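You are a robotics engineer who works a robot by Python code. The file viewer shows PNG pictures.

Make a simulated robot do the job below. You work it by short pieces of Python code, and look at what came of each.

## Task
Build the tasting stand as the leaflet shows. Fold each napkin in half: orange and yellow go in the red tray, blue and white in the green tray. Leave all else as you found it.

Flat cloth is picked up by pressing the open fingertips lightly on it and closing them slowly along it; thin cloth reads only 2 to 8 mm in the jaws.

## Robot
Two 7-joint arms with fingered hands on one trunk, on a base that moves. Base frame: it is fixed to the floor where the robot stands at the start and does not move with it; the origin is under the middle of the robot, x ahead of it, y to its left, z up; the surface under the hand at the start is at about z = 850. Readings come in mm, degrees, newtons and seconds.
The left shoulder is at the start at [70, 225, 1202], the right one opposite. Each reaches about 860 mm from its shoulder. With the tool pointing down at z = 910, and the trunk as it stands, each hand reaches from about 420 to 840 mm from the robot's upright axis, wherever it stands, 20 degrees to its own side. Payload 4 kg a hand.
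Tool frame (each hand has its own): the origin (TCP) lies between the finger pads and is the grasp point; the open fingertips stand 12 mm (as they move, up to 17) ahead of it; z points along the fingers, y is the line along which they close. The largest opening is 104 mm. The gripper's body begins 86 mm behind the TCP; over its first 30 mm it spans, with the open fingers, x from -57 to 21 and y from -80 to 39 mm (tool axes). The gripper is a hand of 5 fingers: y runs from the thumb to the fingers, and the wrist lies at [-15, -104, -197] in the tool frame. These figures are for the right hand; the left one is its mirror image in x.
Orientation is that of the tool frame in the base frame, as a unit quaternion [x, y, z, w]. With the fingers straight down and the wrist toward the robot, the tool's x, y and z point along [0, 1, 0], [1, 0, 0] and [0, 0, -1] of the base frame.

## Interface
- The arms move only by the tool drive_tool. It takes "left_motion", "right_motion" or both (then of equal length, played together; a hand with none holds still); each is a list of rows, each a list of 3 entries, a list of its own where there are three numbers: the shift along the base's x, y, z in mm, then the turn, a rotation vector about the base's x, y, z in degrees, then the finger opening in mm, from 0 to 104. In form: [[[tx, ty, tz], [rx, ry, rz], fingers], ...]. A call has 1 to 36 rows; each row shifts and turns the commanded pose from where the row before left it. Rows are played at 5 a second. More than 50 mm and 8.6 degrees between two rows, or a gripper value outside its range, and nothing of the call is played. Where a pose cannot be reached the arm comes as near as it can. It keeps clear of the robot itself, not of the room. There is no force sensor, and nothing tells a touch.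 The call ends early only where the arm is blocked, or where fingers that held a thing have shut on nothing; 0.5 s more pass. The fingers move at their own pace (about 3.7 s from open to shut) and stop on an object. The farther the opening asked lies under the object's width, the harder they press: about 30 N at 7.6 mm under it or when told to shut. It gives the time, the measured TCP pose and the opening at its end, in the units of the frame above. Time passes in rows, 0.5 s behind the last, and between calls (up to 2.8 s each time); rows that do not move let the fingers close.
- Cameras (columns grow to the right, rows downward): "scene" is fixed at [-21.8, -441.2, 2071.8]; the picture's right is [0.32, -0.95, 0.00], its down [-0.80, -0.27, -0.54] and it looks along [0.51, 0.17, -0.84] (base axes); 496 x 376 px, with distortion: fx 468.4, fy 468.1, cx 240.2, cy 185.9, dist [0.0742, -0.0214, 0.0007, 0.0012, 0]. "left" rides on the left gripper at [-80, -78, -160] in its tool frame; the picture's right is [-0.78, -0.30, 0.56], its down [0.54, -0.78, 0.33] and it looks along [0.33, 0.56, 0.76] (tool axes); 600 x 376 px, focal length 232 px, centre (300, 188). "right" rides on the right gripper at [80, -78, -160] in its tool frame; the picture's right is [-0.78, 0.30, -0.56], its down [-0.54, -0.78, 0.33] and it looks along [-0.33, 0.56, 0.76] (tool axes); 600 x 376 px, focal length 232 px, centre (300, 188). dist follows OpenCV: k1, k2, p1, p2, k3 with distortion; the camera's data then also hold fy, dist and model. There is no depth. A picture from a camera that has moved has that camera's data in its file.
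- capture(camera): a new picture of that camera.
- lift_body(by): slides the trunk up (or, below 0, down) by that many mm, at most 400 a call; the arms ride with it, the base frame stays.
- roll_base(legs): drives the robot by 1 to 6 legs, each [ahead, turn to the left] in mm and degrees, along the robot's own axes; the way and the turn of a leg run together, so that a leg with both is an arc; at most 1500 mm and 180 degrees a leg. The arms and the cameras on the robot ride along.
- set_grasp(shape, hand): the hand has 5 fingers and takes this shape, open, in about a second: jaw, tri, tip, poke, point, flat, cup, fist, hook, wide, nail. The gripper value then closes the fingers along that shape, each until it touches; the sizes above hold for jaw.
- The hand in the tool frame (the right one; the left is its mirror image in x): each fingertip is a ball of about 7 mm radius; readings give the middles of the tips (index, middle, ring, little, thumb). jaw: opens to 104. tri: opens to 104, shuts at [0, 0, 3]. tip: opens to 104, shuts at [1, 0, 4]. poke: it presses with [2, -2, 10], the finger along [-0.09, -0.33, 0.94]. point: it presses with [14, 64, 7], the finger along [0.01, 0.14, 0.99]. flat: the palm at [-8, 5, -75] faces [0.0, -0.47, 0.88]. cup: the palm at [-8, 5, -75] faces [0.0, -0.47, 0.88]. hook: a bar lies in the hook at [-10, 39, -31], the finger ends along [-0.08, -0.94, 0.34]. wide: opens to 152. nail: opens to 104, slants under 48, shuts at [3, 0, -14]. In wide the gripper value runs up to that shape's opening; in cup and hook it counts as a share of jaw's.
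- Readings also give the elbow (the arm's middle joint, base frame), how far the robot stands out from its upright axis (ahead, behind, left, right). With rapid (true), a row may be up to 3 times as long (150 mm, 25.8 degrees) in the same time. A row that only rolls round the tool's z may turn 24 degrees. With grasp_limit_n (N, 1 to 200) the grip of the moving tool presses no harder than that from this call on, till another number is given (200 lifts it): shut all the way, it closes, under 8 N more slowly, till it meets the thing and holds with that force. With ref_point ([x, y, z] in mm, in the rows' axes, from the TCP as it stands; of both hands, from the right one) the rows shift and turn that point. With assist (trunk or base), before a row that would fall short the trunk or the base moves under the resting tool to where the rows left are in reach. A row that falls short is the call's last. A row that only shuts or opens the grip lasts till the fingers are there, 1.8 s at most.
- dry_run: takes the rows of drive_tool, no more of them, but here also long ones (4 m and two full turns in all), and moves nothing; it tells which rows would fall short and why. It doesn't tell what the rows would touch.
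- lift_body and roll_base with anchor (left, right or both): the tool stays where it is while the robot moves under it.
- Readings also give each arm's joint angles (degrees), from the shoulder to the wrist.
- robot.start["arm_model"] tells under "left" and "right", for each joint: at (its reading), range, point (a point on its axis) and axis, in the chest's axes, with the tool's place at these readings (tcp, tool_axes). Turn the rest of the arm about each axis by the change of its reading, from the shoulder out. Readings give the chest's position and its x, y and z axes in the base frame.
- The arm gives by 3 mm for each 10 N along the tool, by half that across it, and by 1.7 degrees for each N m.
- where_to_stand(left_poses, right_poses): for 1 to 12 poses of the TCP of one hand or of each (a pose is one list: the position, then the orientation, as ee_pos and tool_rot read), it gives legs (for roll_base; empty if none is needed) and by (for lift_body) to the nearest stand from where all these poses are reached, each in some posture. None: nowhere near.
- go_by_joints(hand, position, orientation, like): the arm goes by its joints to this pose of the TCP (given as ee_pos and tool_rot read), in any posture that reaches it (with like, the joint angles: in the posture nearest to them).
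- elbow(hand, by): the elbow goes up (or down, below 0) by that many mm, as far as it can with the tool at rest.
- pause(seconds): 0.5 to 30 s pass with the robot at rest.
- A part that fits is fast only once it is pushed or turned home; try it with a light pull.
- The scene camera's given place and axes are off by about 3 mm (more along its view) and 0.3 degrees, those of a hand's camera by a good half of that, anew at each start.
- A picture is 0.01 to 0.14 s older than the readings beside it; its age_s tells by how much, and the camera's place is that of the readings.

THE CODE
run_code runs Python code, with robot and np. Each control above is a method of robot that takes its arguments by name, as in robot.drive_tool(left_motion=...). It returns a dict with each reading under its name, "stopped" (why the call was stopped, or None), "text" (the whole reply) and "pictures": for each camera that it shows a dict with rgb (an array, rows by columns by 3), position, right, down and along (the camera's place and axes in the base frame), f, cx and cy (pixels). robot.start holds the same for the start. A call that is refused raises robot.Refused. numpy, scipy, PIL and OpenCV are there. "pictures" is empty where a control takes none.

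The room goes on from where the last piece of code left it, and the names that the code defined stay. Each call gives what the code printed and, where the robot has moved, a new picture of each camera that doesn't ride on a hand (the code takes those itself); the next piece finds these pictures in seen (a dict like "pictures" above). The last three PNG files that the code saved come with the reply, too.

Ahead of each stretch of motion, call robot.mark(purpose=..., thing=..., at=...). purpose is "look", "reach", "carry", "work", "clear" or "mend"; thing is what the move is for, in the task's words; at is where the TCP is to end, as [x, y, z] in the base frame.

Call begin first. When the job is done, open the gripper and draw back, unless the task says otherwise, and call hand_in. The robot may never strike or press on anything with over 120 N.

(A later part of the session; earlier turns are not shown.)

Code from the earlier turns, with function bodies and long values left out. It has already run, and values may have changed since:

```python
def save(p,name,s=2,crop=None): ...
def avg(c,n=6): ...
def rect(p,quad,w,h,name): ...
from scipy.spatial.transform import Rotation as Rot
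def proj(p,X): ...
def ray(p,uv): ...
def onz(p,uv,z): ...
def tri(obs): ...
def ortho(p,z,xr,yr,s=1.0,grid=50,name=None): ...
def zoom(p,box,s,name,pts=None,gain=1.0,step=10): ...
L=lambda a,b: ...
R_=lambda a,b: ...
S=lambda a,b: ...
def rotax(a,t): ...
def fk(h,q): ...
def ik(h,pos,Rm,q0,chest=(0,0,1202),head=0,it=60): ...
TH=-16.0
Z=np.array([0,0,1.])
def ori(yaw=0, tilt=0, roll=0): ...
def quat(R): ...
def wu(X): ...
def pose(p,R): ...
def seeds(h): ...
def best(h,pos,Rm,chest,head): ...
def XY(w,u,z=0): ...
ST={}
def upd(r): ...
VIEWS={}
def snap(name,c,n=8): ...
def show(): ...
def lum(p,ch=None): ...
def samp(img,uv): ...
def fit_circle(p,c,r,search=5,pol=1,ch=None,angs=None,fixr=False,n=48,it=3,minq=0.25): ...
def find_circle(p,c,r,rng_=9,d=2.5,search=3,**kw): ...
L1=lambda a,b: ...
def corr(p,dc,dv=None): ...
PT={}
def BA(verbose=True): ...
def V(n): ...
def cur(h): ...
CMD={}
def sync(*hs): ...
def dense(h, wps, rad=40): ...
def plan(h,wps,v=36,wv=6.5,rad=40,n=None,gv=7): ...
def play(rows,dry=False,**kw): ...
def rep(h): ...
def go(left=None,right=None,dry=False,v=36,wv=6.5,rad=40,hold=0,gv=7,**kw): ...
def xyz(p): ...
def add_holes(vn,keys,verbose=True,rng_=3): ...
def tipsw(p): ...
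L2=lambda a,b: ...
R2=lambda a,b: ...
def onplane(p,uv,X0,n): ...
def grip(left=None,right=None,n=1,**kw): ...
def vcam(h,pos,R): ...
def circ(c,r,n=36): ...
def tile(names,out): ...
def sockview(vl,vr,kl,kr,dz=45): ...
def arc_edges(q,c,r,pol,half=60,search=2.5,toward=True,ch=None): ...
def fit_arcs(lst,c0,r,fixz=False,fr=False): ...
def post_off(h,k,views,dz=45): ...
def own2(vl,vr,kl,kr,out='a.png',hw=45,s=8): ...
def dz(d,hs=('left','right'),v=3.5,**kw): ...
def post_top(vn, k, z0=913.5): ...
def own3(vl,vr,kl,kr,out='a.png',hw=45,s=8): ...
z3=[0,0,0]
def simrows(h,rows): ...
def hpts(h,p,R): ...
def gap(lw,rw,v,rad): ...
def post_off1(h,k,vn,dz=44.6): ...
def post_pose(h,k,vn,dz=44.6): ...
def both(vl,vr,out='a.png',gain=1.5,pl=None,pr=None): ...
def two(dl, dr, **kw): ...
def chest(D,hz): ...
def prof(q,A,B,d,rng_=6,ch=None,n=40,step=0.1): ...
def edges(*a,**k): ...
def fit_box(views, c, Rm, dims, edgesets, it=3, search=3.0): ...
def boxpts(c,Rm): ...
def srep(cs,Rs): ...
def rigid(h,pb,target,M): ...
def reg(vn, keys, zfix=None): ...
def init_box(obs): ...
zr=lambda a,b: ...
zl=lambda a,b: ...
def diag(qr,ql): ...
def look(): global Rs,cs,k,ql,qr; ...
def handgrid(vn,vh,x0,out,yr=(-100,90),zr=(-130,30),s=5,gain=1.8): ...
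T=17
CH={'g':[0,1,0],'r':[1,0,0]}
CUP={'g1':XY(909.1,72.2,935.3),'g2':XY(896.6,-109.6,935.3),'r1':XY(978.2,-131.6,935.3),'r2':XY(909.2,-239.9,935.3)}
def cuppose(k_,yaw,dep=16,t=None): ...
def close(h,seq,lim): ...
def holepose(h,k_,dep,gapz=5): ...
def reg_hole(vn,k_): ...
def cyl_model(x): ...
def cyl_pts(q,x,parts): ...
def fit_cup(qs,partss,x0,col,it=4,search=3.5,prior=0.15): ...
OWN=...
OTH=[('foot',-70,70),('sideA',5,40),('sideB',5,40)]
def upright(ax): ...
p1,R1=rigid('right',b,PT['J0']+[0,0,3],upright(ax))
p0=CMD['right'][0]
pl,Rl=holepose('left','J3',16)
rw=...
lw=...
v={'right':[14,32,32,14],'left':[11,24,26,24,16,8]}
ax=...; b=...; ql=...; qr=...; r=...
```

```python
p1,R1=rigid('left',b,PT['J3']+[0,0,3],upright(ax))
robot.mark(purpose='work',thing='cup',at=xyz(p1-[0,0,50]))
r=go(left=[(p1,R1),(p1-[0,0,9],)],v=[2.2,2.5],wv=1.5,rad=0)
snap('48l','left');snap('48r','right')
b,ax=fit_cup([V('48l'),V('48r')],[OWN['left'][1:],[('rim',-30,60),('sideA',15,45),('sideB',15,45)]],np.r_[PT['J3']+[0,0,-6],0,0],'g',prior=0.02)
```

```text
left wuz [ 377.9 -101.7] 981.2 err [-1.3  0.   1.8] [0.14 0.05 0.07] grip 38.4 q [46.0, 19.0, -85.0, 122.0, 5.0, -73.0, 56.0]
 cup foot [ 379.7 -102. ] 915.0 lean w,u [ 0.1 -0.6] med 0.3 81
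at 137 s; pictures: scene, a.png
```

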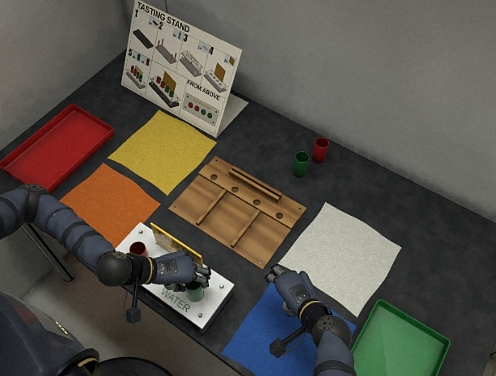

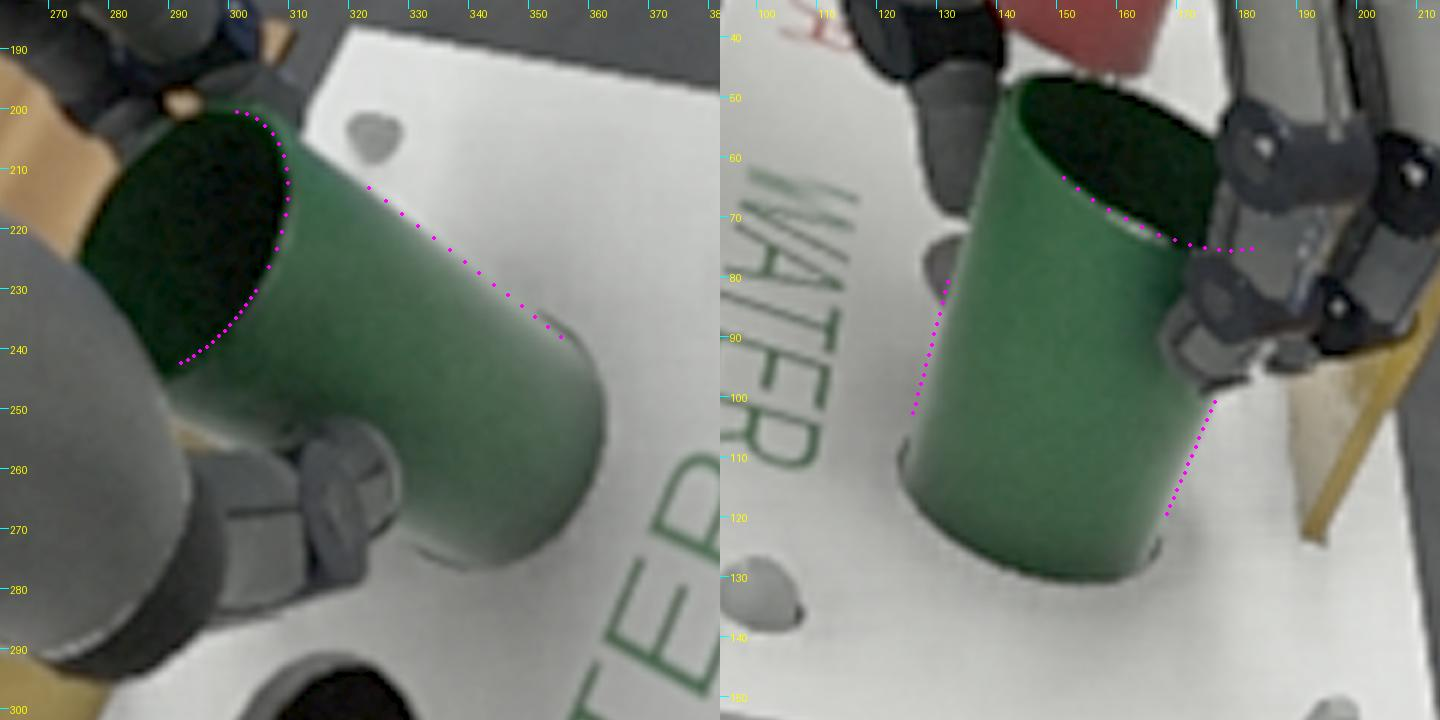

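```python
p0=CMD['left'][0]
r=go(left=[(p0+[0,0,-35],),(p0+[0,0,-41.5],)],v=[9,3.5],rad=0)
robot.mark(purpose='clear',thing='cup',at=xyz(p0))
r=grip(left=54)
lw=[(CMD['left'][0]+XY(-1,0,55),None,55),(XY(385,-100,1072),ori(TH-42,T),60),(XY(520,-80,1075),ori(TH-35,T),62),(XY(665,-70,1010),ori(TH-26,T),62)]
rw=[(XY(580,-320,1020),ori(TH+35,T),62),(XY(700,-300,1010),ori(TH+10,T),62)]
v={'left':[14,26,32,28],'right':[16,16]}
print(gap(lw,rw,v,30))
r=go(lw,rw,v=v,rad=30,dry=True)
if 'every row' in r['text']:
    robot.mark(purpose='reach',thing='cup',at=xyz(CUP['g2']-16*Z))
    r=go(lw,rw,v=v,rad=30)
    r=upd(robot.roll_base(legs=[[200,0]])); sync(); rep('left');rep('right'); print(ST['robot x, y, heading'])
    snap('49l','left');snap('49r','right');save(VIEWS['49l'],'l.png',2)
    for k_ in('g2','r1'):
        for vn in('49l','49r'):
            f=fit_circle(V(vn),CUP[k_],19,3,pol=1,ch=CH[k_[0]],minq=0.1); print(k_,vn,f and(wu(f['c']),round(f['r'],2),round(f['rms'],2)))
```

```text
left wuz [ 377.7 -101.7] 940.9 err [-1.5  0.   3. ] [0.03 0.02 0.07] grip 38.8 q [42.0, 20.0, -87.0, 118.0, 0.0, -67.0, 57.0]
left wuz [ 377.9 -102.4] 942.0 err [-1.5 -0.7  4.1] [0.   0.13 0.05] grip 54.6 q [42.0, 19.0, -87.0, 118.0, 1.0, -68.0, 56.0]
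left [[-8.7, 33.8, 4.4], [7.7, 34.3, 4.6], [24.8, -6.7, -56.6], [36.7, -7.5, -63.0], [0.1, -34.7, 2.7]]
[224, 230, 237, 245, 254, 254, 250, 242, 238, 236, 232, 228, 222, 210, 195, 180, 166, 160]
every row is in reach
left fingertips at the last pose, as now bent (base frame): [[637.0, -280.0, 1018.0], [649.0, -267.0, 1018.0], [618.0, -217.0, 1064.0], [624.0, -206.0, 1070.0], [594.0, -229.0, 998.0]]
right fingertips at the last pose, as now bent (base frame): [[627.0, -476.0, 1019.0], [624.0, -493.0, 1019.0], [563.0, -503.0, 1062.0], [559.0, -514.0, 1069.0], [553.0, -477.0, 998.0]]
left wuz [663.3 -70.4] 1011.4 err [-1.7  0.1  1.4] [ 0.12  0.04 -0.15] grip 61.5 q [60.0, 10.0, -70.0, 75.0, 25.0, -50.0, 43.0]
right wuz [ 698.6 -300.4] 1012.2 err [-1.5  0.   2.2] [ 0.18  0.13 -0.12] grip 62.2 q [61.0, 50.0, -70.0, 79.0, 48.0, -34.0, 32.0]
left wuz [860.6 -70.6] 1013.6 err [0. 0. 0.] [0. 0. 0.] grip 61.5 q [60.0, 10.0, -70.0, 75.0, 25.0, -50.0, 43.0]
right wuz [ 895.9 -300.5] 1014.2 err [0. 0. 0.] [0. 0. 0.] grip 62.2 q [61.0, 50.0, -70.0, 80.0, 47.0, -34.0, 32.0]
[183.4, -54.4, -16.1]
g2 49l (array([ 896.5, -109.9]), np.float64(18.92), np.float64(0.17))
g2 49r (array([ 896.8, -109.5]), np.float64(19.26), np.float64(0.11))
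r1 49l (array([ 977.9, -132.2]), np.float64(18.71), np.float64(0.39))
r1 49r (array([ 978.3, -131.5]), np.float64(19.09), np.float64(0.24))
at 147 s; pictures: scene, l.png
```

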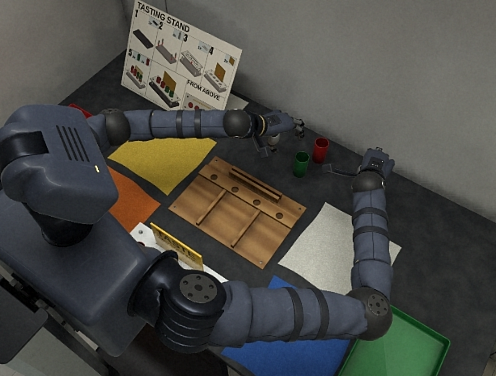

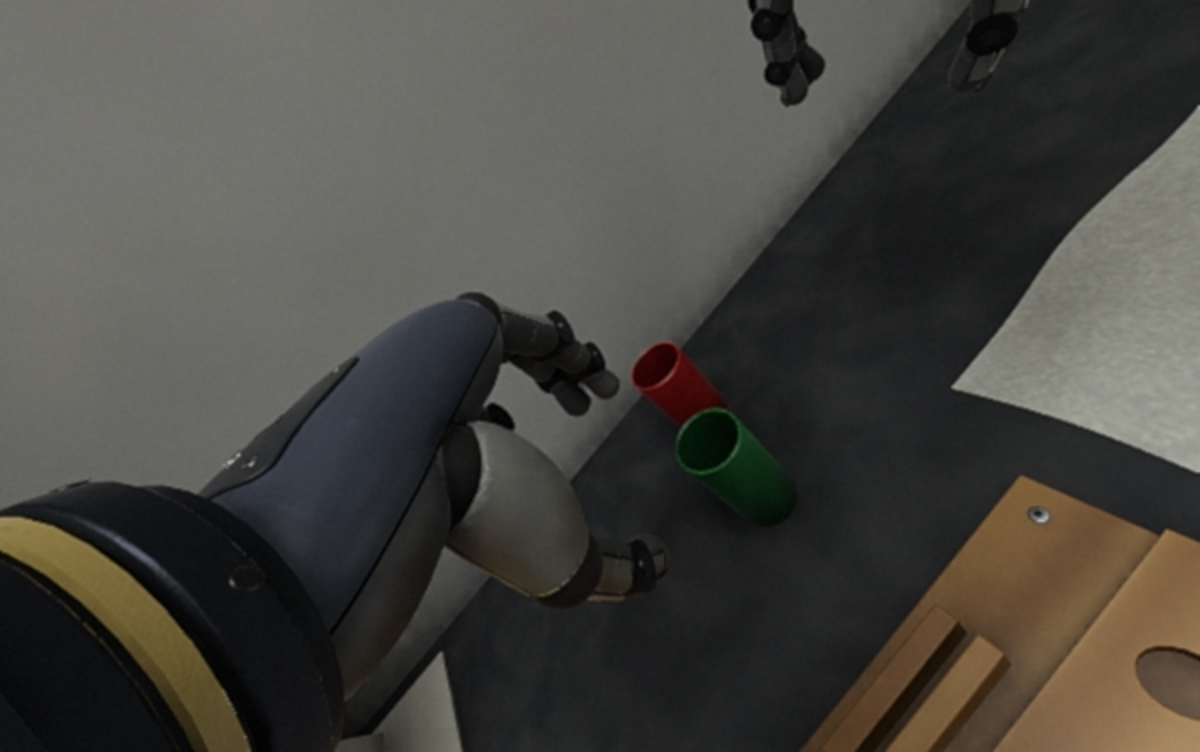

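```python
def take(h,k_,yaw,dep=14.5,via=None,other=None):
    p,R=cuppose(k_,yaw,dep)
    wps=(via or [])+[(p+[0,0,44],R,62),(p,R,58)]
    a={h:wps}; vv={h:[26]*len(via or [])+[20,12]}
    if other: a.update(other[0]); vv.update(other[1])
    r=go(**a,v=vv,rad=14,dry=True)
    if 'every row' not in r['text']: return False
    r=go(**a,v=vv,rad=14)
    d=p-cur(h)[0]; print('fix',d.round(1))
    if np.linalg.norm(d)>5: return False
    play({h:[[(d/2).tolist(),z3,51],[(d/2).tolist(),z3,45],[z3,z3,41],[z3,z3,37],[z3,z3,33]]},grasp_limit_n=4)
    print(ST[h+'_fingertips']); return True
ok=take('left','g2',-26)
snap('50l','left');q=V('50l');zoom(q,(250,150,400,300),5,'a.png',gain=1.6,pts=proj(q,np.vstack([circ(CUP['g2'],21,24),circ(CUP['g2']-82.5*Z,21,24)])))
```

```text
every row is in reach
left fingertips at the last pose, as now bent (base frame): [[856.0, -384.0, 926.0], [866.0, -372.0, 926.0], [833.0, -319.0, 969.0], [838.0, -309.0, 975.0], [806.0, -328.0, 905.0]]
left wuz [ 897.6 -109.1] 918.9 err [ 2.  -0.6 -1.9] [ 0.01 -0.   -0.16] grip 58.3 q [61.0, -3.0, -81.0, 45.0, 25.0, -31.0, 47.0]
fix [-2.   0.6  1.9]
left wuz [ 896.  -109.5] 920.4 err [ 2.4 -1.1 -2.3] [ 0.12  0.04 -0.15] grip 38.1 q [62.0, -2.0, -83.0, 46.0, 25.0, -31.0, 49.0]
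[[-8.9, 26.1, 4.4], [9.4, 26.4, 3.9], [24.1, -5.9, -62.5], [36.9, -6.6, -67.0], [0.3, -26.3, 2.6]]
at 152 s; pictures: scene, a.png
```

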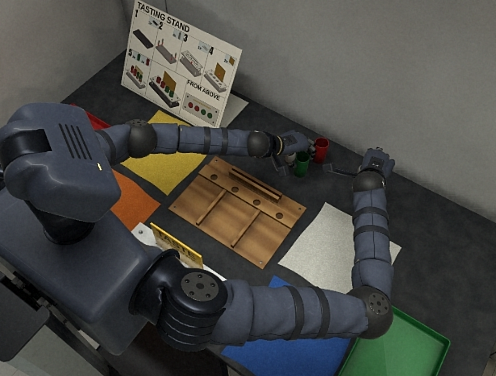

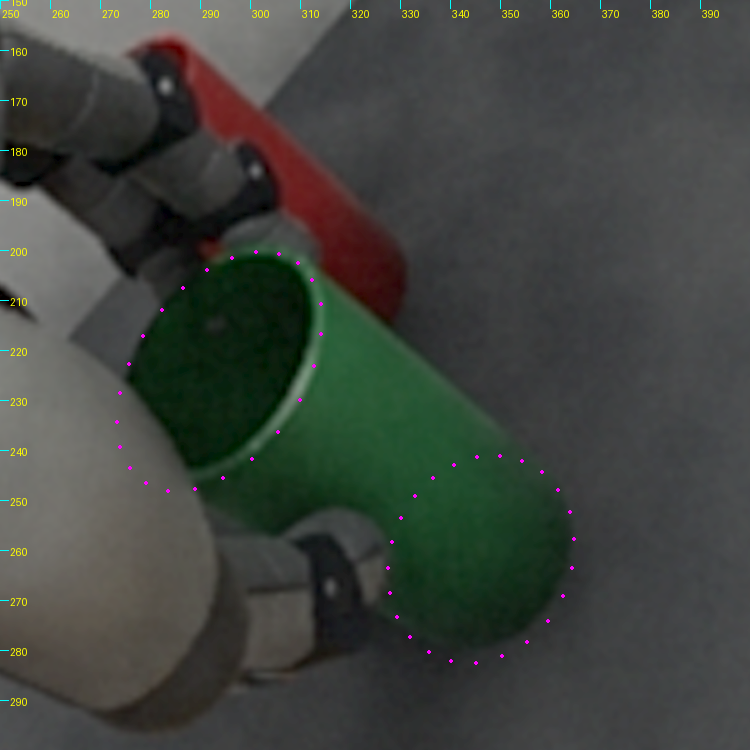

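```python
sync('left'); CMD['right']=(CMD['right'][0]+XY(2,0,-2),CMD['right'][1])
lw=[(CMD['left'][0]+[0,0,22],),(XY(865,-20,1005),ori(TH-26,T)),(XY(840,105,1015),ori(TH-28,T))]
p,R=cuppose('r1',8,14.5); via=[(XY(930,-250,1000),R,62)]
vv={'left':[14,36,36],'right':[12,20,12]}
g=gap(lw,via+[(p+[0,0,44],R,62),(p,R,58)],vv,14); print(g)
if min(g)>110:
    robot.mark(purpose='reach',thing='cup',at=xyz(p))
    r=go(lw,via+[(p+[0,0,44],R,62),(p,R,58)],v=vv,rad=14,dry=True)
    if 'every row' in r['text']:
        r=go(lw,via+[(p+[0,0,44],R,62),(p,R,58)],v=vv,rad=14)
        d=p-cur('right')[0]; print('fix',d.round(1))
        if np.linalg.norm(d)<5:
            play({'right':[[(d/2).tolist(),z3,51],[(d/2).tolist(),z3,45],[z3,z3,41],[z3,z3,37],[z3,z3,32]]},grasp_limit_n=4); print(ST['right_fingertips'])
        snap('51r','right');q=V('51r');zoom(q,(200,150,350,300),5,'a.png',gain=1.6,pts=proj(q,np.vstack([circ(CUP['r1'],21,24),circ(CUP['r1']-82.5*Z,21,24)])))
```

```text
[140, 127, 116, 110, 112, 116, 118, 123, 124, 120, 119, 120, 126, 143, 157, 171, 178]
at 152 s; pictures: none, as the robot has not moved
```

```python
robot.mark(purpose='reach',thing='cup',at=xyz(p))
r=go(lw,via+[(p+[0,0,44],R,62),(p,R,58)],v=vv,rad=14,dry=True)
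if 'every row' in r['text']:
    r=go(lw,via+[(p+[0,0,44],R,62),(p,R,58)],v=vv,rad=14)
    d=p-cur('right')[0]; print('fix',d.round(1))
    if np.linalg.norm(d)<5:
        play({'right':[[(d/2).tolist(),z3,51],[(d/2).tolist(),z3,45],[z3,z3,41],[z3,z3,37],[z3,z3,32]]},grasp_limit_n=4); print(ST['right_fingertips'])
    snap('51r','right');q=V('51r');zoom(q,(200,150,350,300),5,'a.png',gain=1.6,pts=proj(q,np.vstack([circ(CUP['r1'],21,24),circ(CUP['r1']-82.5*Z,21,24)])))
```

```text
every row is in reach
left fingertips at the last pose, as now bent (base frame): [[849.0, -155.0, 1019.0], [861.0, -142.0, 1019.0], [837.0, -96.0, 1072.0], [843.0, -86.0, 1077.0], [818.0, -113.0, 1004.0]]
right fingertips at the last pose, as now bent (base frame): [[942.0, -392.0, 928.0], [938.0, -410.0, 928.0], [878.0, -418.0, 971.0], [873.0, -428.0, 978.0], [867.0, -391.0, 906.0]]
left wuz [840.5 104.7] 1014.7 err [ 0.4 -0.4 -0.3] [-0.27  0.29  0.38] grip 37.9 q [66.0, 41.0, -81.0, 93.0, 39.0, -38.0, 42.0]
right wuz [ 977.2 -132. ] 920.0 err [ 0.2 -0.2 -0.8] [0.13 0.11 0.06] grip 59.2 q [61.0, 14.0, -71.0, 42.0, 30.0, -28.0, 41.0]
fix [-0.2  0.2  0.8]
right wuz [ 977.6 -131.5] 920.7 err [ 0.8 -0.2 -0.9] [0.13 0.11 0.06] grip 41.0 q [61.0, 14.0, -71.0, 42.0, 30.0, -28.0, 41.0]
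[[9.1, 27.4, 4.0], [-9.1, 26.5, 2.8], [-24.8, -6.2, -60.7], [-36.5, -6.9, -67.3], [-0.2, -26.6, 2.7]]
at 158 s; pictures: scene, a.png
```

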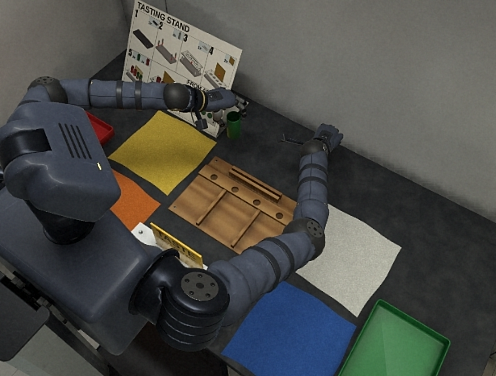

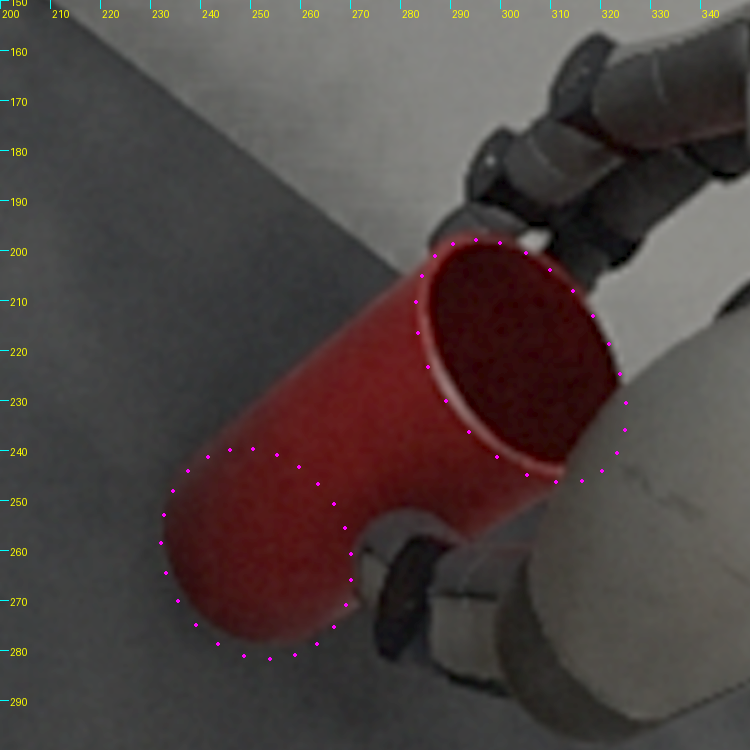

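```python
robot.mark(purpose='carry',thing='cup',at=xyz(PT['J1']+[0,0,21]))
r=go(right=[(CMD['right'][0]+[0,0,22],),(XY(915,-200,1015),ori(TH+12,T))],v=[8,24],rad=20)
r=upd(robot.roll_base(legs=[[-200,0]])); sync(); rep('left');rep('right'); print(ST['robot x, y, heading'])
pr,Rr=holepose('right','J1',14.5)
rw=[(XY(540,-235,1036),ori(TH+38,T)),(XY(385,-205,1040),ori(TH+64,T)),(XY(371,-120,1040),ori(TH+64,T)),(XY(371,-40,1036),ori(TH+52,T)),(pr+XY(-2,-3,18),Rr),(pr,Rr)]
lw=[(XY(560,195,1020),ori(TH-45,T)),(XY(465,230,1020),ori(TH-62,T))]
v={'left':[14,10],'right':[32,30,26,22,16,8]}
print(gap(lw,rw,v,35))
r=go(lw,rw,v=v,rad=35,dry=True)
if 'every row' in r['text']:
    r=go(lw,rw,v=v,rad=35)
    snap('52l','left',12);snap('52r','right',12);save(VIEWS['52l'],'l.png',2);save(VIEWS['52r'],'r.png',2)
```

```text
right wuz [ 915.7 -199.9] 1014.8 err [ 0.7 -0.  -0.2] [-0.2   0.08 -0.13] grip 41.0 q [62.0, 38.0, -70.0, 78.0, 38.0, -41.0, 39.0]
left wuz [637.7 105.2] 1015.9 err [0. 0. 0.] [0. 0. 0.] grip 37.9 q [66.0, 41.0, -81.0, 94.0, 39.0, -38.0, 42.0]
right wuz [ 713.3 -199.7] 1016.3 err [0. 0. 0.] [0. 0. 0.] grip 41.0 q [62.0, 38.0, -70.0, 78.0, 38.0, -41.0, 39.0]
[-8.2, 0.1, -15.9]
[262, 285, 312, 342, 371, 385, 396, 403, 411, 420, 425, 415, 396, 375, 355, 335, 315, 295, 278, 264, 249, 235, 229, 228, 227]
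every row is in reach
left fingertips at the last pose, as now bent (base frame): [[509.0, 65.0, 1023.0], [526.0, 69.0, 1023.0], [531.0, 121.0, 1077.0], [543.0, 126.0, 1081.0], [507.0, 117.0, 1009.0]]
right fingertips at the last pose, as now bent (base frame): [[393.0, -66.0, 997.0], [399.0, -82.0, 997.0], [361.0, -118.0, 1050.0], [363.0, -129.0, 1055.0], [350.0, -96.0, 982.0]]
left wuz [466.6 230. ] 1019.1 err [ 1.5 -0.4 -0.9] [ 0.35 -0.03 -0.03] grip 37.9 q [65.0, 75.0, -85.0, 110.0, 119.0, -30.0, -54.0]
right wuz [380.7  20.9] 992.1 err [ 1.6 -0.1 -1.5] [ 0.12  0.   -0.28] grip 40.8 q [39.0, 35.0, -76.0, 132.0, 8.0, -64.0, 50.0]
at 167 s; pictures: scene, l.png, r.png
```

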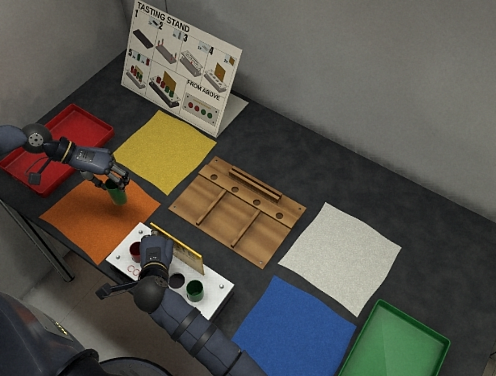

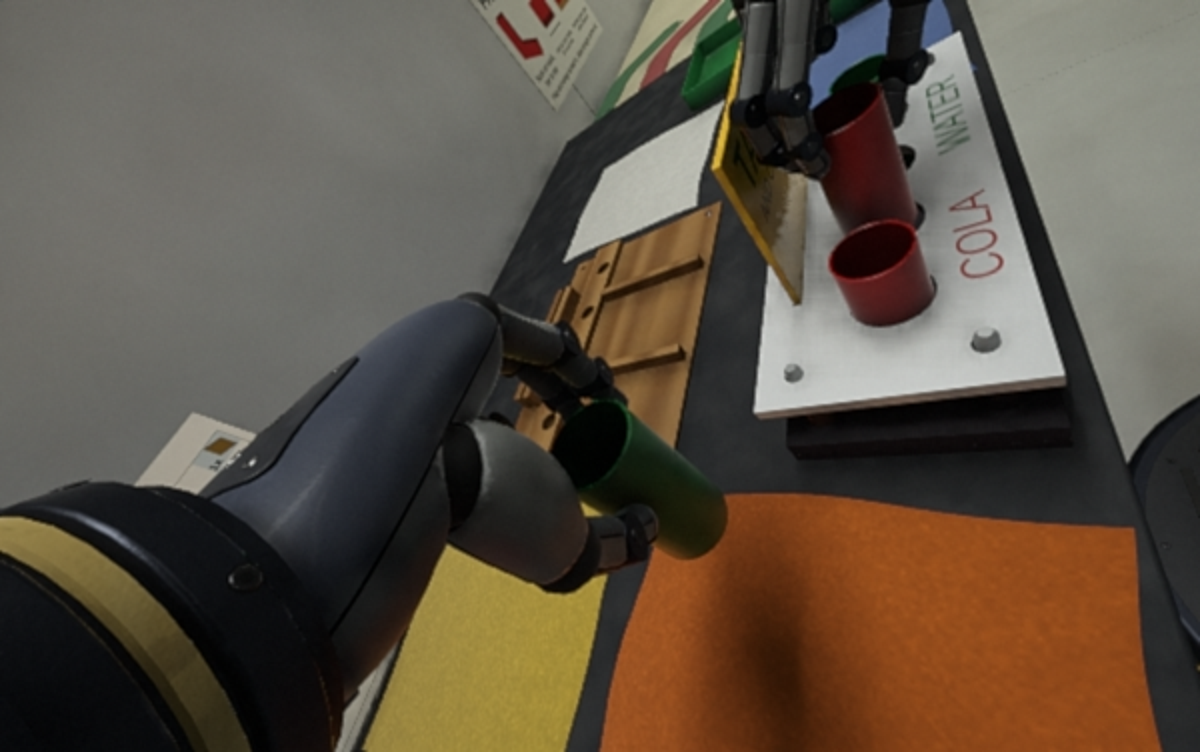

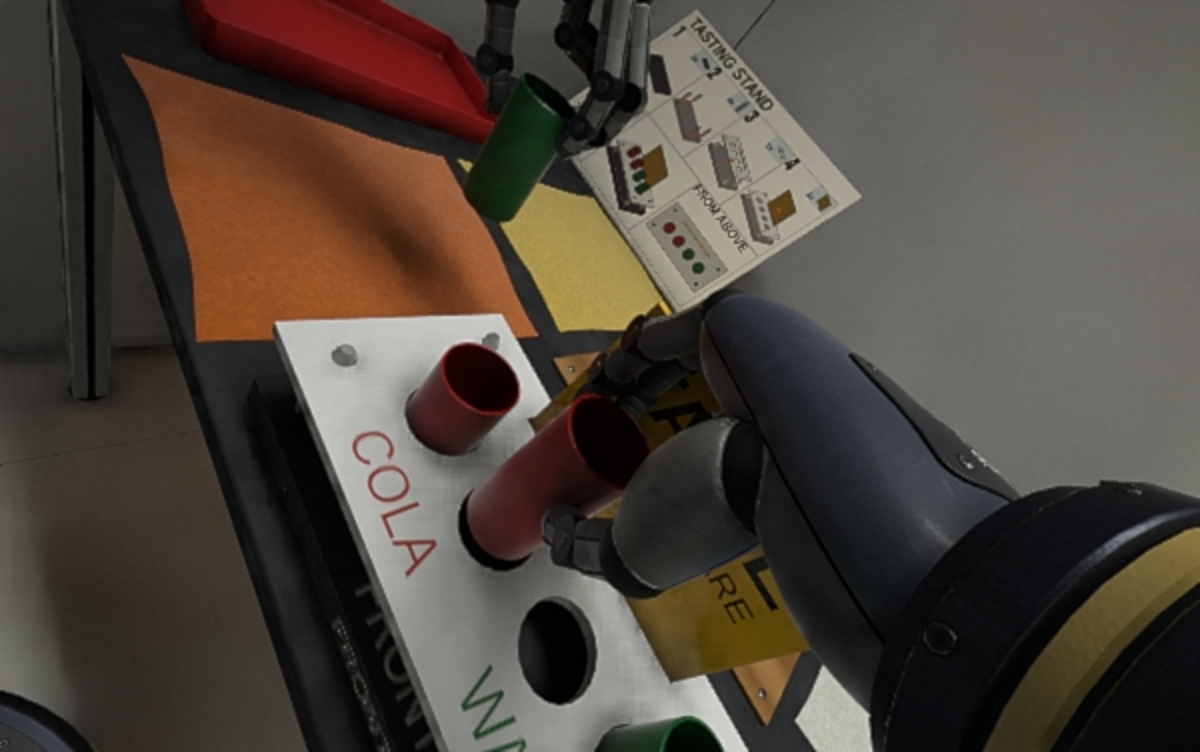

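```python
qr=reg_hole('52r','J1');ql=V('52l')
b,ax=fit_cup([qr,ql],[OWN['right'],[('rim',-60,20),('sideA',14,40),('sideB',14,50)]],np.r_[PT['J1']+XY(4,2,4),0,0],'r',search=5,it=5); print(wu(PT['J1']))
print('sign top left',wu(onz(ql,np.array([717,170])/2-.25,1033.6)))
f=fit_circle(qr,np.r_[PT['J0'][:2],956.2],19.2,3,pol=1,ch=CH['r'],minq=0.1);f2=fit_circle(ql,np.r_[PT['J0'][:2],956.2],19.2,3,pol=1,ch=CH['r'],minq=0.1); X=tri([(qr,f['uv']),(ql,f2['uv'])]);print('cup0 top',wu(X[0]),X)
```

```text
hole 52r [-0.3 -0.2] 0.12
 cup foot [382.6  22.9] 925.6 lean w,u [-1.  -0.4] med 0.21 94
[380.   21.4]
sign top left [432.3  71.9]
cup0 top [380.8  83.8] (array([389.2, -24.4, 959.7]), array([ 0.07, -0.01,  0.07,  0.03]))
at 167 s; pictures: a.png
```

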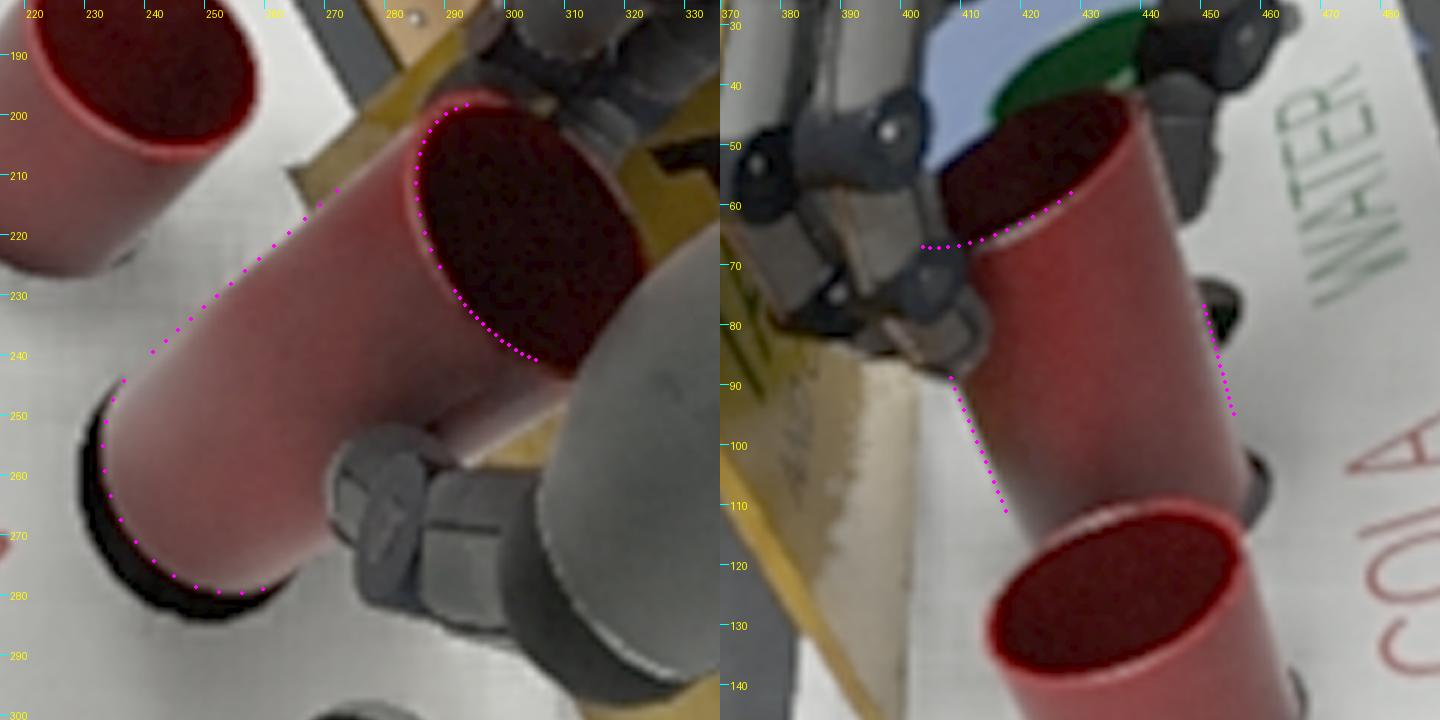

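```python
p1,R1=rigid('right',b,PT['J1']+[0,0,4.5],upright(ax))
robot.mark(purpose='work',thing='cup',at=xyz(p1-[0,0,49]))
r=go(right=[(p1,R1),(p1-[0,0,10],)],v=[1.6,2.5],wv=1.5,rad=0)
snap('53l','left');snap('53r','right')
b,ax=fit_cup([V('53r'),V('53l')],[OWN['right'][1:],[('rim',-60,20),('sideA',25,45),('sideB',25,50)]],np.r_[PT['J1']+[0,0,-5.5],0,0],'r',prior=0.02)
```

```text
right wuz [379.5  19.7] 982.3 err [ 1.8 -0.4 -0.7] [-0.24 -0.02 -0.24] grip 40.8 q [38.0, 35.0, -76.0, 131.0, 8.0, -64.0, 50.0]
 cup foot [380.6  20.3] 916.0 lean w,u [-0.7  0.5] med 0.2 82
at 169 s; pictures: scene, a.png
```

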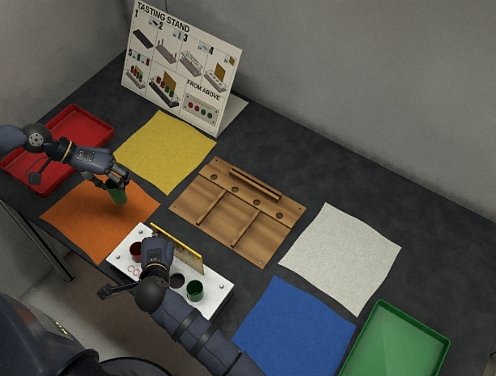

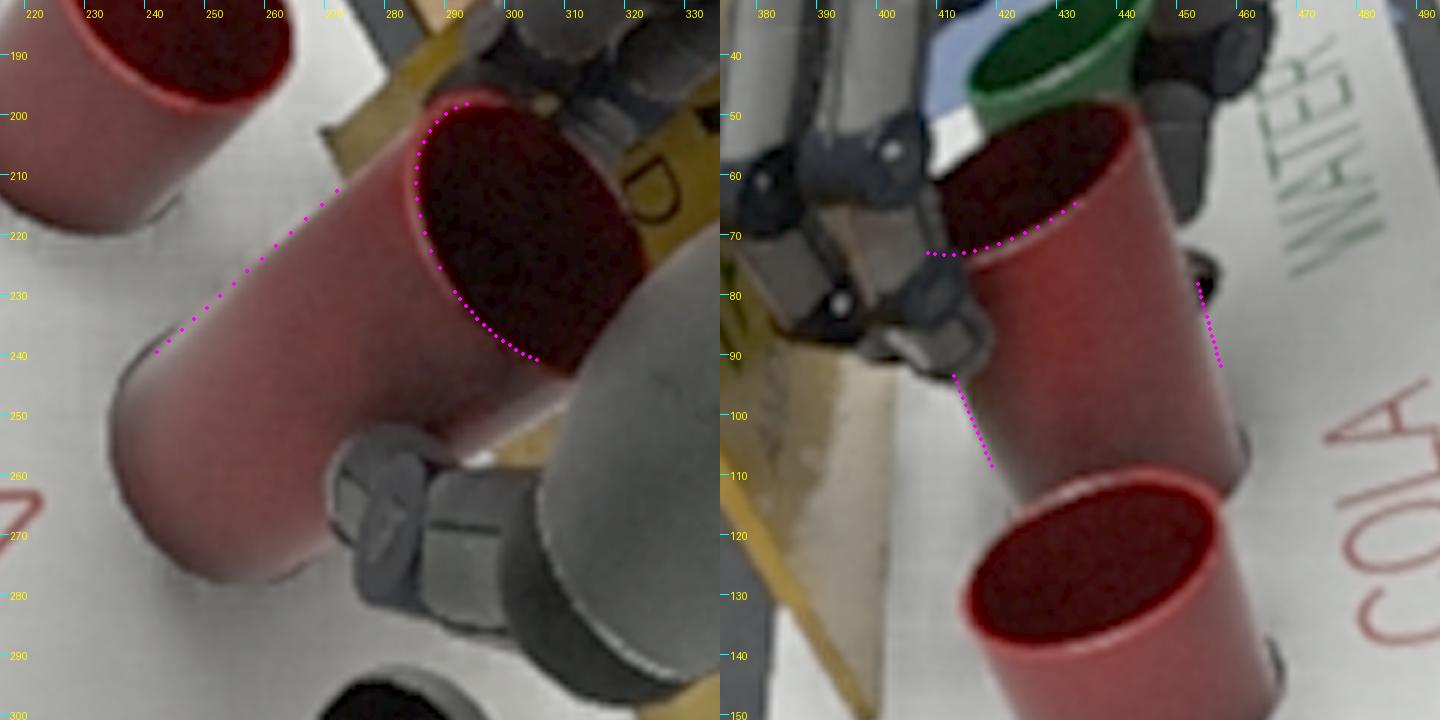

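```python
p0=CMD['right'][0]
r=go(right=[(p0+XY(0,0.5,-33),),(p0+XY(0,0.5,-39.7),)],v=[9,3.5],rad=0)
robot.mark(purpose='clear',thing='cup',at=xyz(p0))
r=play({'right':[[XY(-0.8,-0.4).tolist(),z3,46],[XY(-0.8,-0.4,1).tolist(),z3,50],[z3,z3,50]]})
pl,Rl=holepose('left','J2',14.9,gapz=6)
rw=[(CMD['right'][0]+XY(-1,0,52),None,50),(XY(366,-70,1012),ori(TH+52,T),52),(XY(380,-200,1015),ori(TH+62,T),56),(XY(465,-255,1015),ori(TH+62,T),56)]
lw=[(XY(400,215,1042),ori(TH-66,T)),(XY(370,120,1044),ori(TH-66,T)),(XY(369,10,1042),ori(TH-52,T)),(pl+XY(-3,3,22),Rl),(pl,Rl)]
v={'right':[14,30,30,12],'left':[11,22,22,16,8]}
print(gap(lw,rw,v,30))
r=go(lw,rw,v=v,rad=30,dry=True)
if 'every row' in r['text']:
    robot.mark(purpose='carry',thing='cup',at=xyz(PT['J2']+[0,0,23]))
    r=go(lw,rw,v=v,rad=30)
    snap('54l','left',12);snap('54r','right',12);save(VIEWS['54r'],'r.png',2)
    ql=reg_hole('54l','J2');qr=V('54r')
    b,ax=fit_cup([ql,qr],[OWN['left'],[('rim',-20,60),('sideA',18,50),('sideB',18,40)]],np.r_[PT['J2']+XY(3,-2,5),0,0],'g',search=5,it=5); print(wu(PT['J2']))
```

```text
right wuz [379.1  19.6] 943.0 err [ 1.2 -0.8 -0.3] [-0.24 -0.02 -0.24] grip 40.6 q [34.0, 35.0, -78.0, 127.0, 3.0, -58.0, 50.0]
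right wuz [377.5  18.8] 943.0 err [ 1.3 -0.9 -1.3] [-0.24 -0.02 -0.24] grip 49.3 q [34.0, 36.0, -78.0, 127.0, 3.0, -58.0, 50.0]
[236, 228, 221, 217, 224, 242, 258, 264, 268, 273, 277, 282, 282, 269, 256, 241, 231, 224, 217, 216, 221, 229, 232]
every row is in reach
left fingertips at the last pose, as now bent (base frame): [[361.0, -170.0, 997.0], [377.0, -160.0, 997.0], [364.0, -110.0, 1051.0], [373.0, -101.0, 1055.0], [342.0, -122.0, 983.0]]
right fingertips at the last pose, as now bent (base frame): [[394.0, -346.0, 1019.0], [407.0, -357.0, 1019.0], [378.0, -408.0, 1066.0], [387.0, -418.0, 1071.0], [357.0, -395.0, 1002.0]]
left wuz [381.5 -40.4] 993.0 err [ 2.2 -1.4 -1.2] [ 0.2  -0.24 -0.14] grip 36.9 q [46.0, 32.0, -83.0, 130.0, 7.0, -66.0, 56.0]
right wuz [ 467.  -255.5] 1013.7 err [ 1.8 -1.  -1.3] [0.05 0.14 0.07] grip 54.7 q [58.0, 76.0, -79.0, 107.0, 125.0, -33.0, -62.0]
 hole 54l [-0.2 -0.6] 0.13
 cup foot [395.6 -39.8] 926.8 lean w,u [-11.3  -1. ] med 0.33 92
[379.9 -40.4]
at 177 s; pictures: scene, r.png, a.png
```

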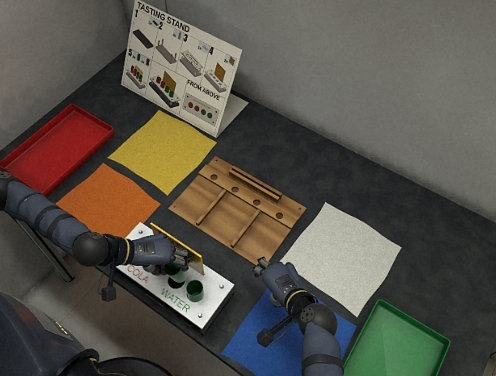

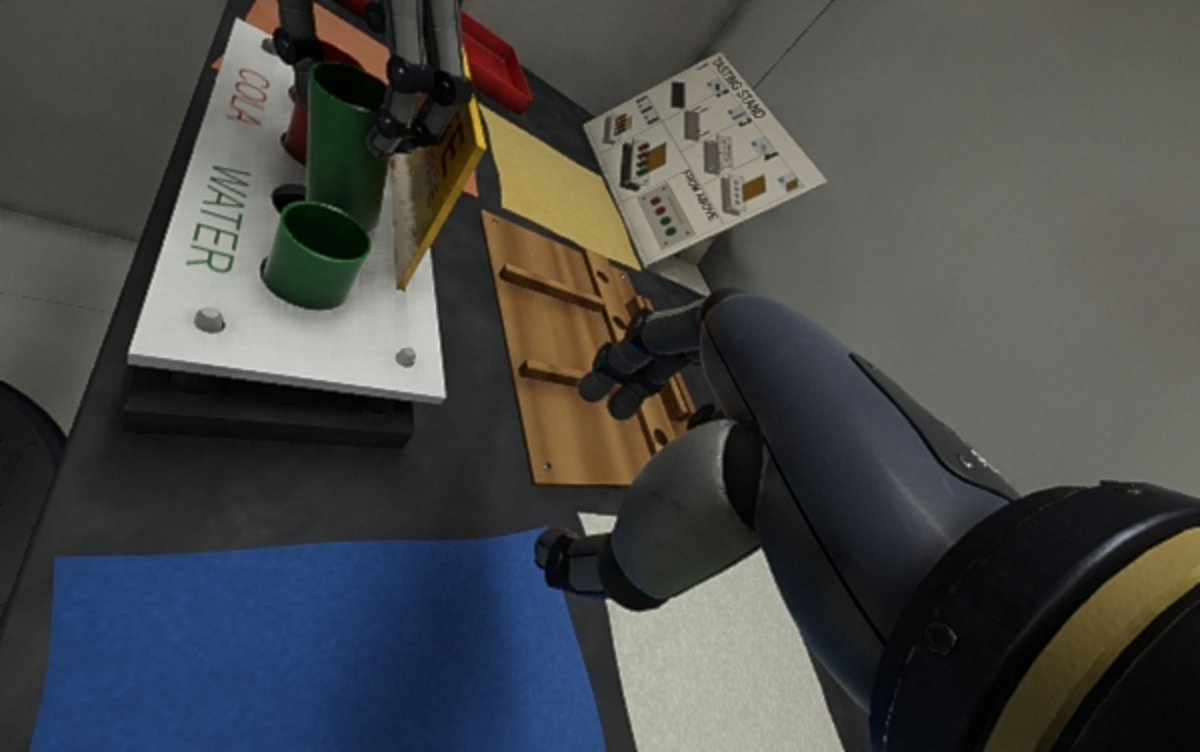

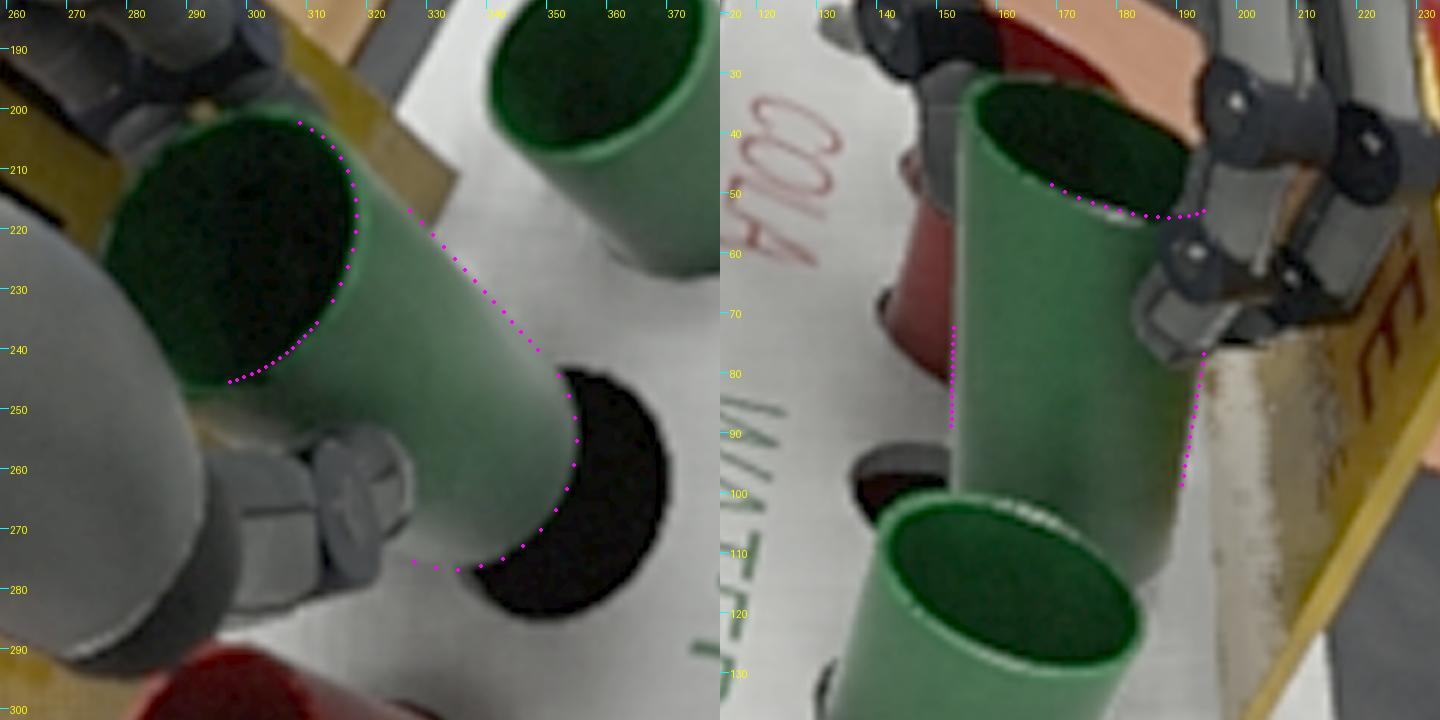

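```python
rv=np.cross(ax,Z); M=Rot.from_rotvec(rv/np.linalg.norm(rv)*np.radians(4.2)).as_matrix(); ax2=M@ax
tgt=np.r_[PT['J2'][:2],917.5]+ax2*(10.5/ax2[2])
p1,R1=rigid('left',b,tgt,M)
robot.mark(purpose='work',thing='cup',at=xyz(PT['J2']+[0,0,23]))
r=go(left=[(p1+[0,0,0.5],R1),(p1-ax2*14,)],v=[4,3],wv=1.5,rad=0)
snap('55l','left');snap('55r','right')
b,ax=fit_cup([V('55l'),V('55r')],[OWN['left'][1:],[('rim',-20,60),('sideA',30,50),('sideB',30,45)]],np.r_[tgt-ax2*14,ax2[:2]/ax2[2]],'g',prior=0.02)
```

```text
left wuz [371.1 -39.9] 982.3 err [ 2.3 -0.8 -0. ] [-0.04  0.01 -0.16] grip 37.7 q [46.0, 33.0, -83.0, 130.0, 11.0, -65.0, 57.0]
 cup foot [381.1 -43.1] 913.3 lean w,u [-7.6  2.1] med 0.51 48
at 179 s; pictures: scene, a.png
```

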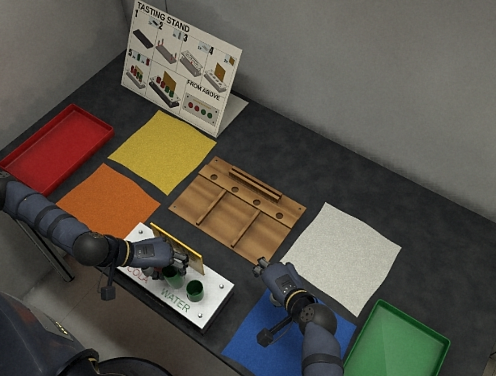

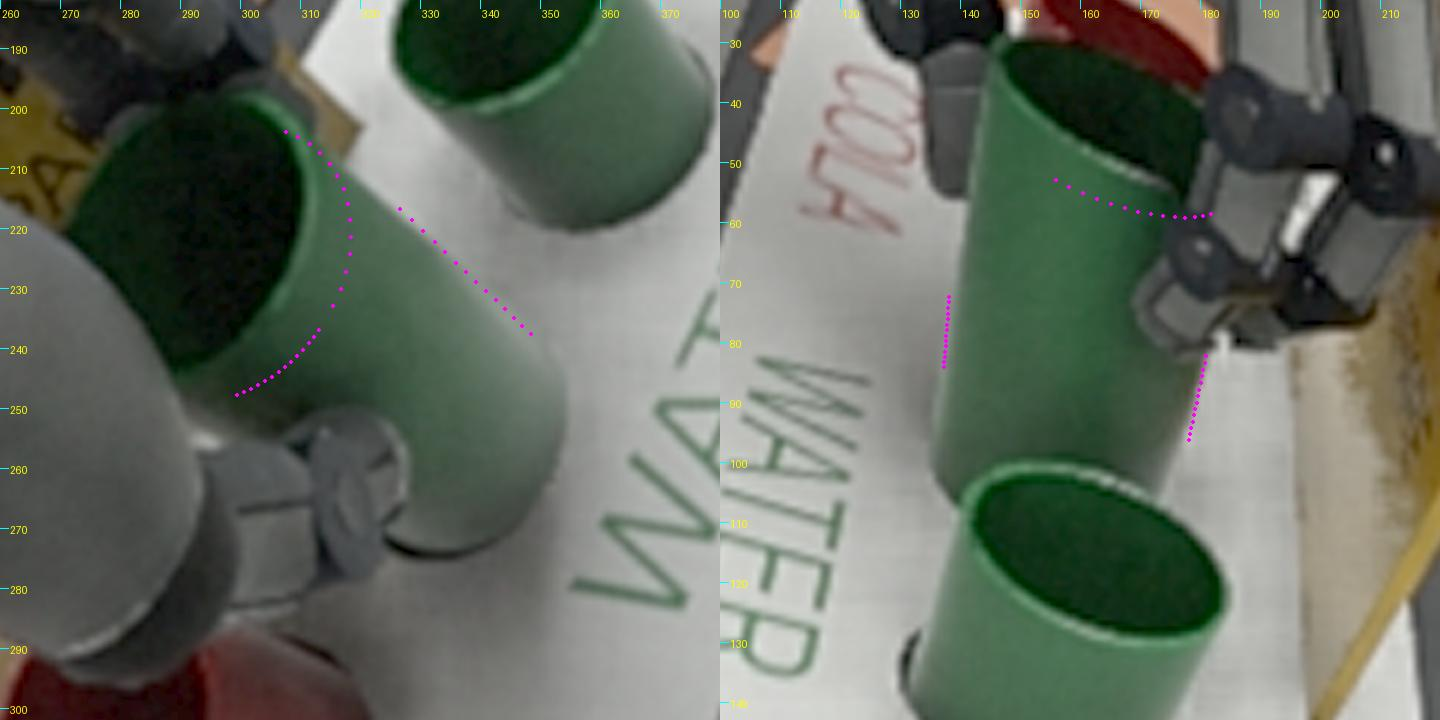

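```python
ql=V('55l');qr=V('55r')
fl=fit_circle(ql,onz(ql,np.array([260+190/6,181+232/6]),1005),19.2,4,pol=1,ch=CH['g'],minq=0.1)
fr=fit_circle(qr,onz(qr,np.array([100+(1100-720)/6,23+120/6]),1005),19.2,4,pol=1,ch=CH['g'],minq=0.1)
X=tri([(ql,fl['uv']),(qr,fr['uv'])]);print(wu(X[0]),X)
ft=np.r_[PT['J2'][:2],X[0][2]-82.4]+XY(0,-2); a0=(X[0]-ft)/82.4
b,ax=fit_cup([ql,qr],[[('foot',-50,60),('rim',10,100),('rim',-40,0),('sideA',15,60)],[('rim',-20,60),('sideA',22,50),('sideB',3,60)]],np.r_[ft,a0[:2]],'g',prior=0.02,search=3,it=5)
print(ST['left_fingertips'])
zoom(ql,(300,220,380,300),11,'b.png',gain=1.5,pts=proj(ql,circ(PT['J2']+XY(-.2,-.6),21.8,36)))
```

```text
[369.8 -39. ] (array([ 344.7, -139.4, 1002.2]), array([ 2.79,  0.73,  3.33, -1.9 ]))
 cup foot [378.9 -43. ] 920.4 lean w,u [-4.8  2.3] med 0.29 79
[[-7.8, 25.9, 3.3], [9.3, 26.9, 4.2], [24.1, -5.9, -62.5], [36.9, -6.6, -67.0], [-0.5, -25.4, 2.9]]
at 179 s; pictures: a.png, b.png
```

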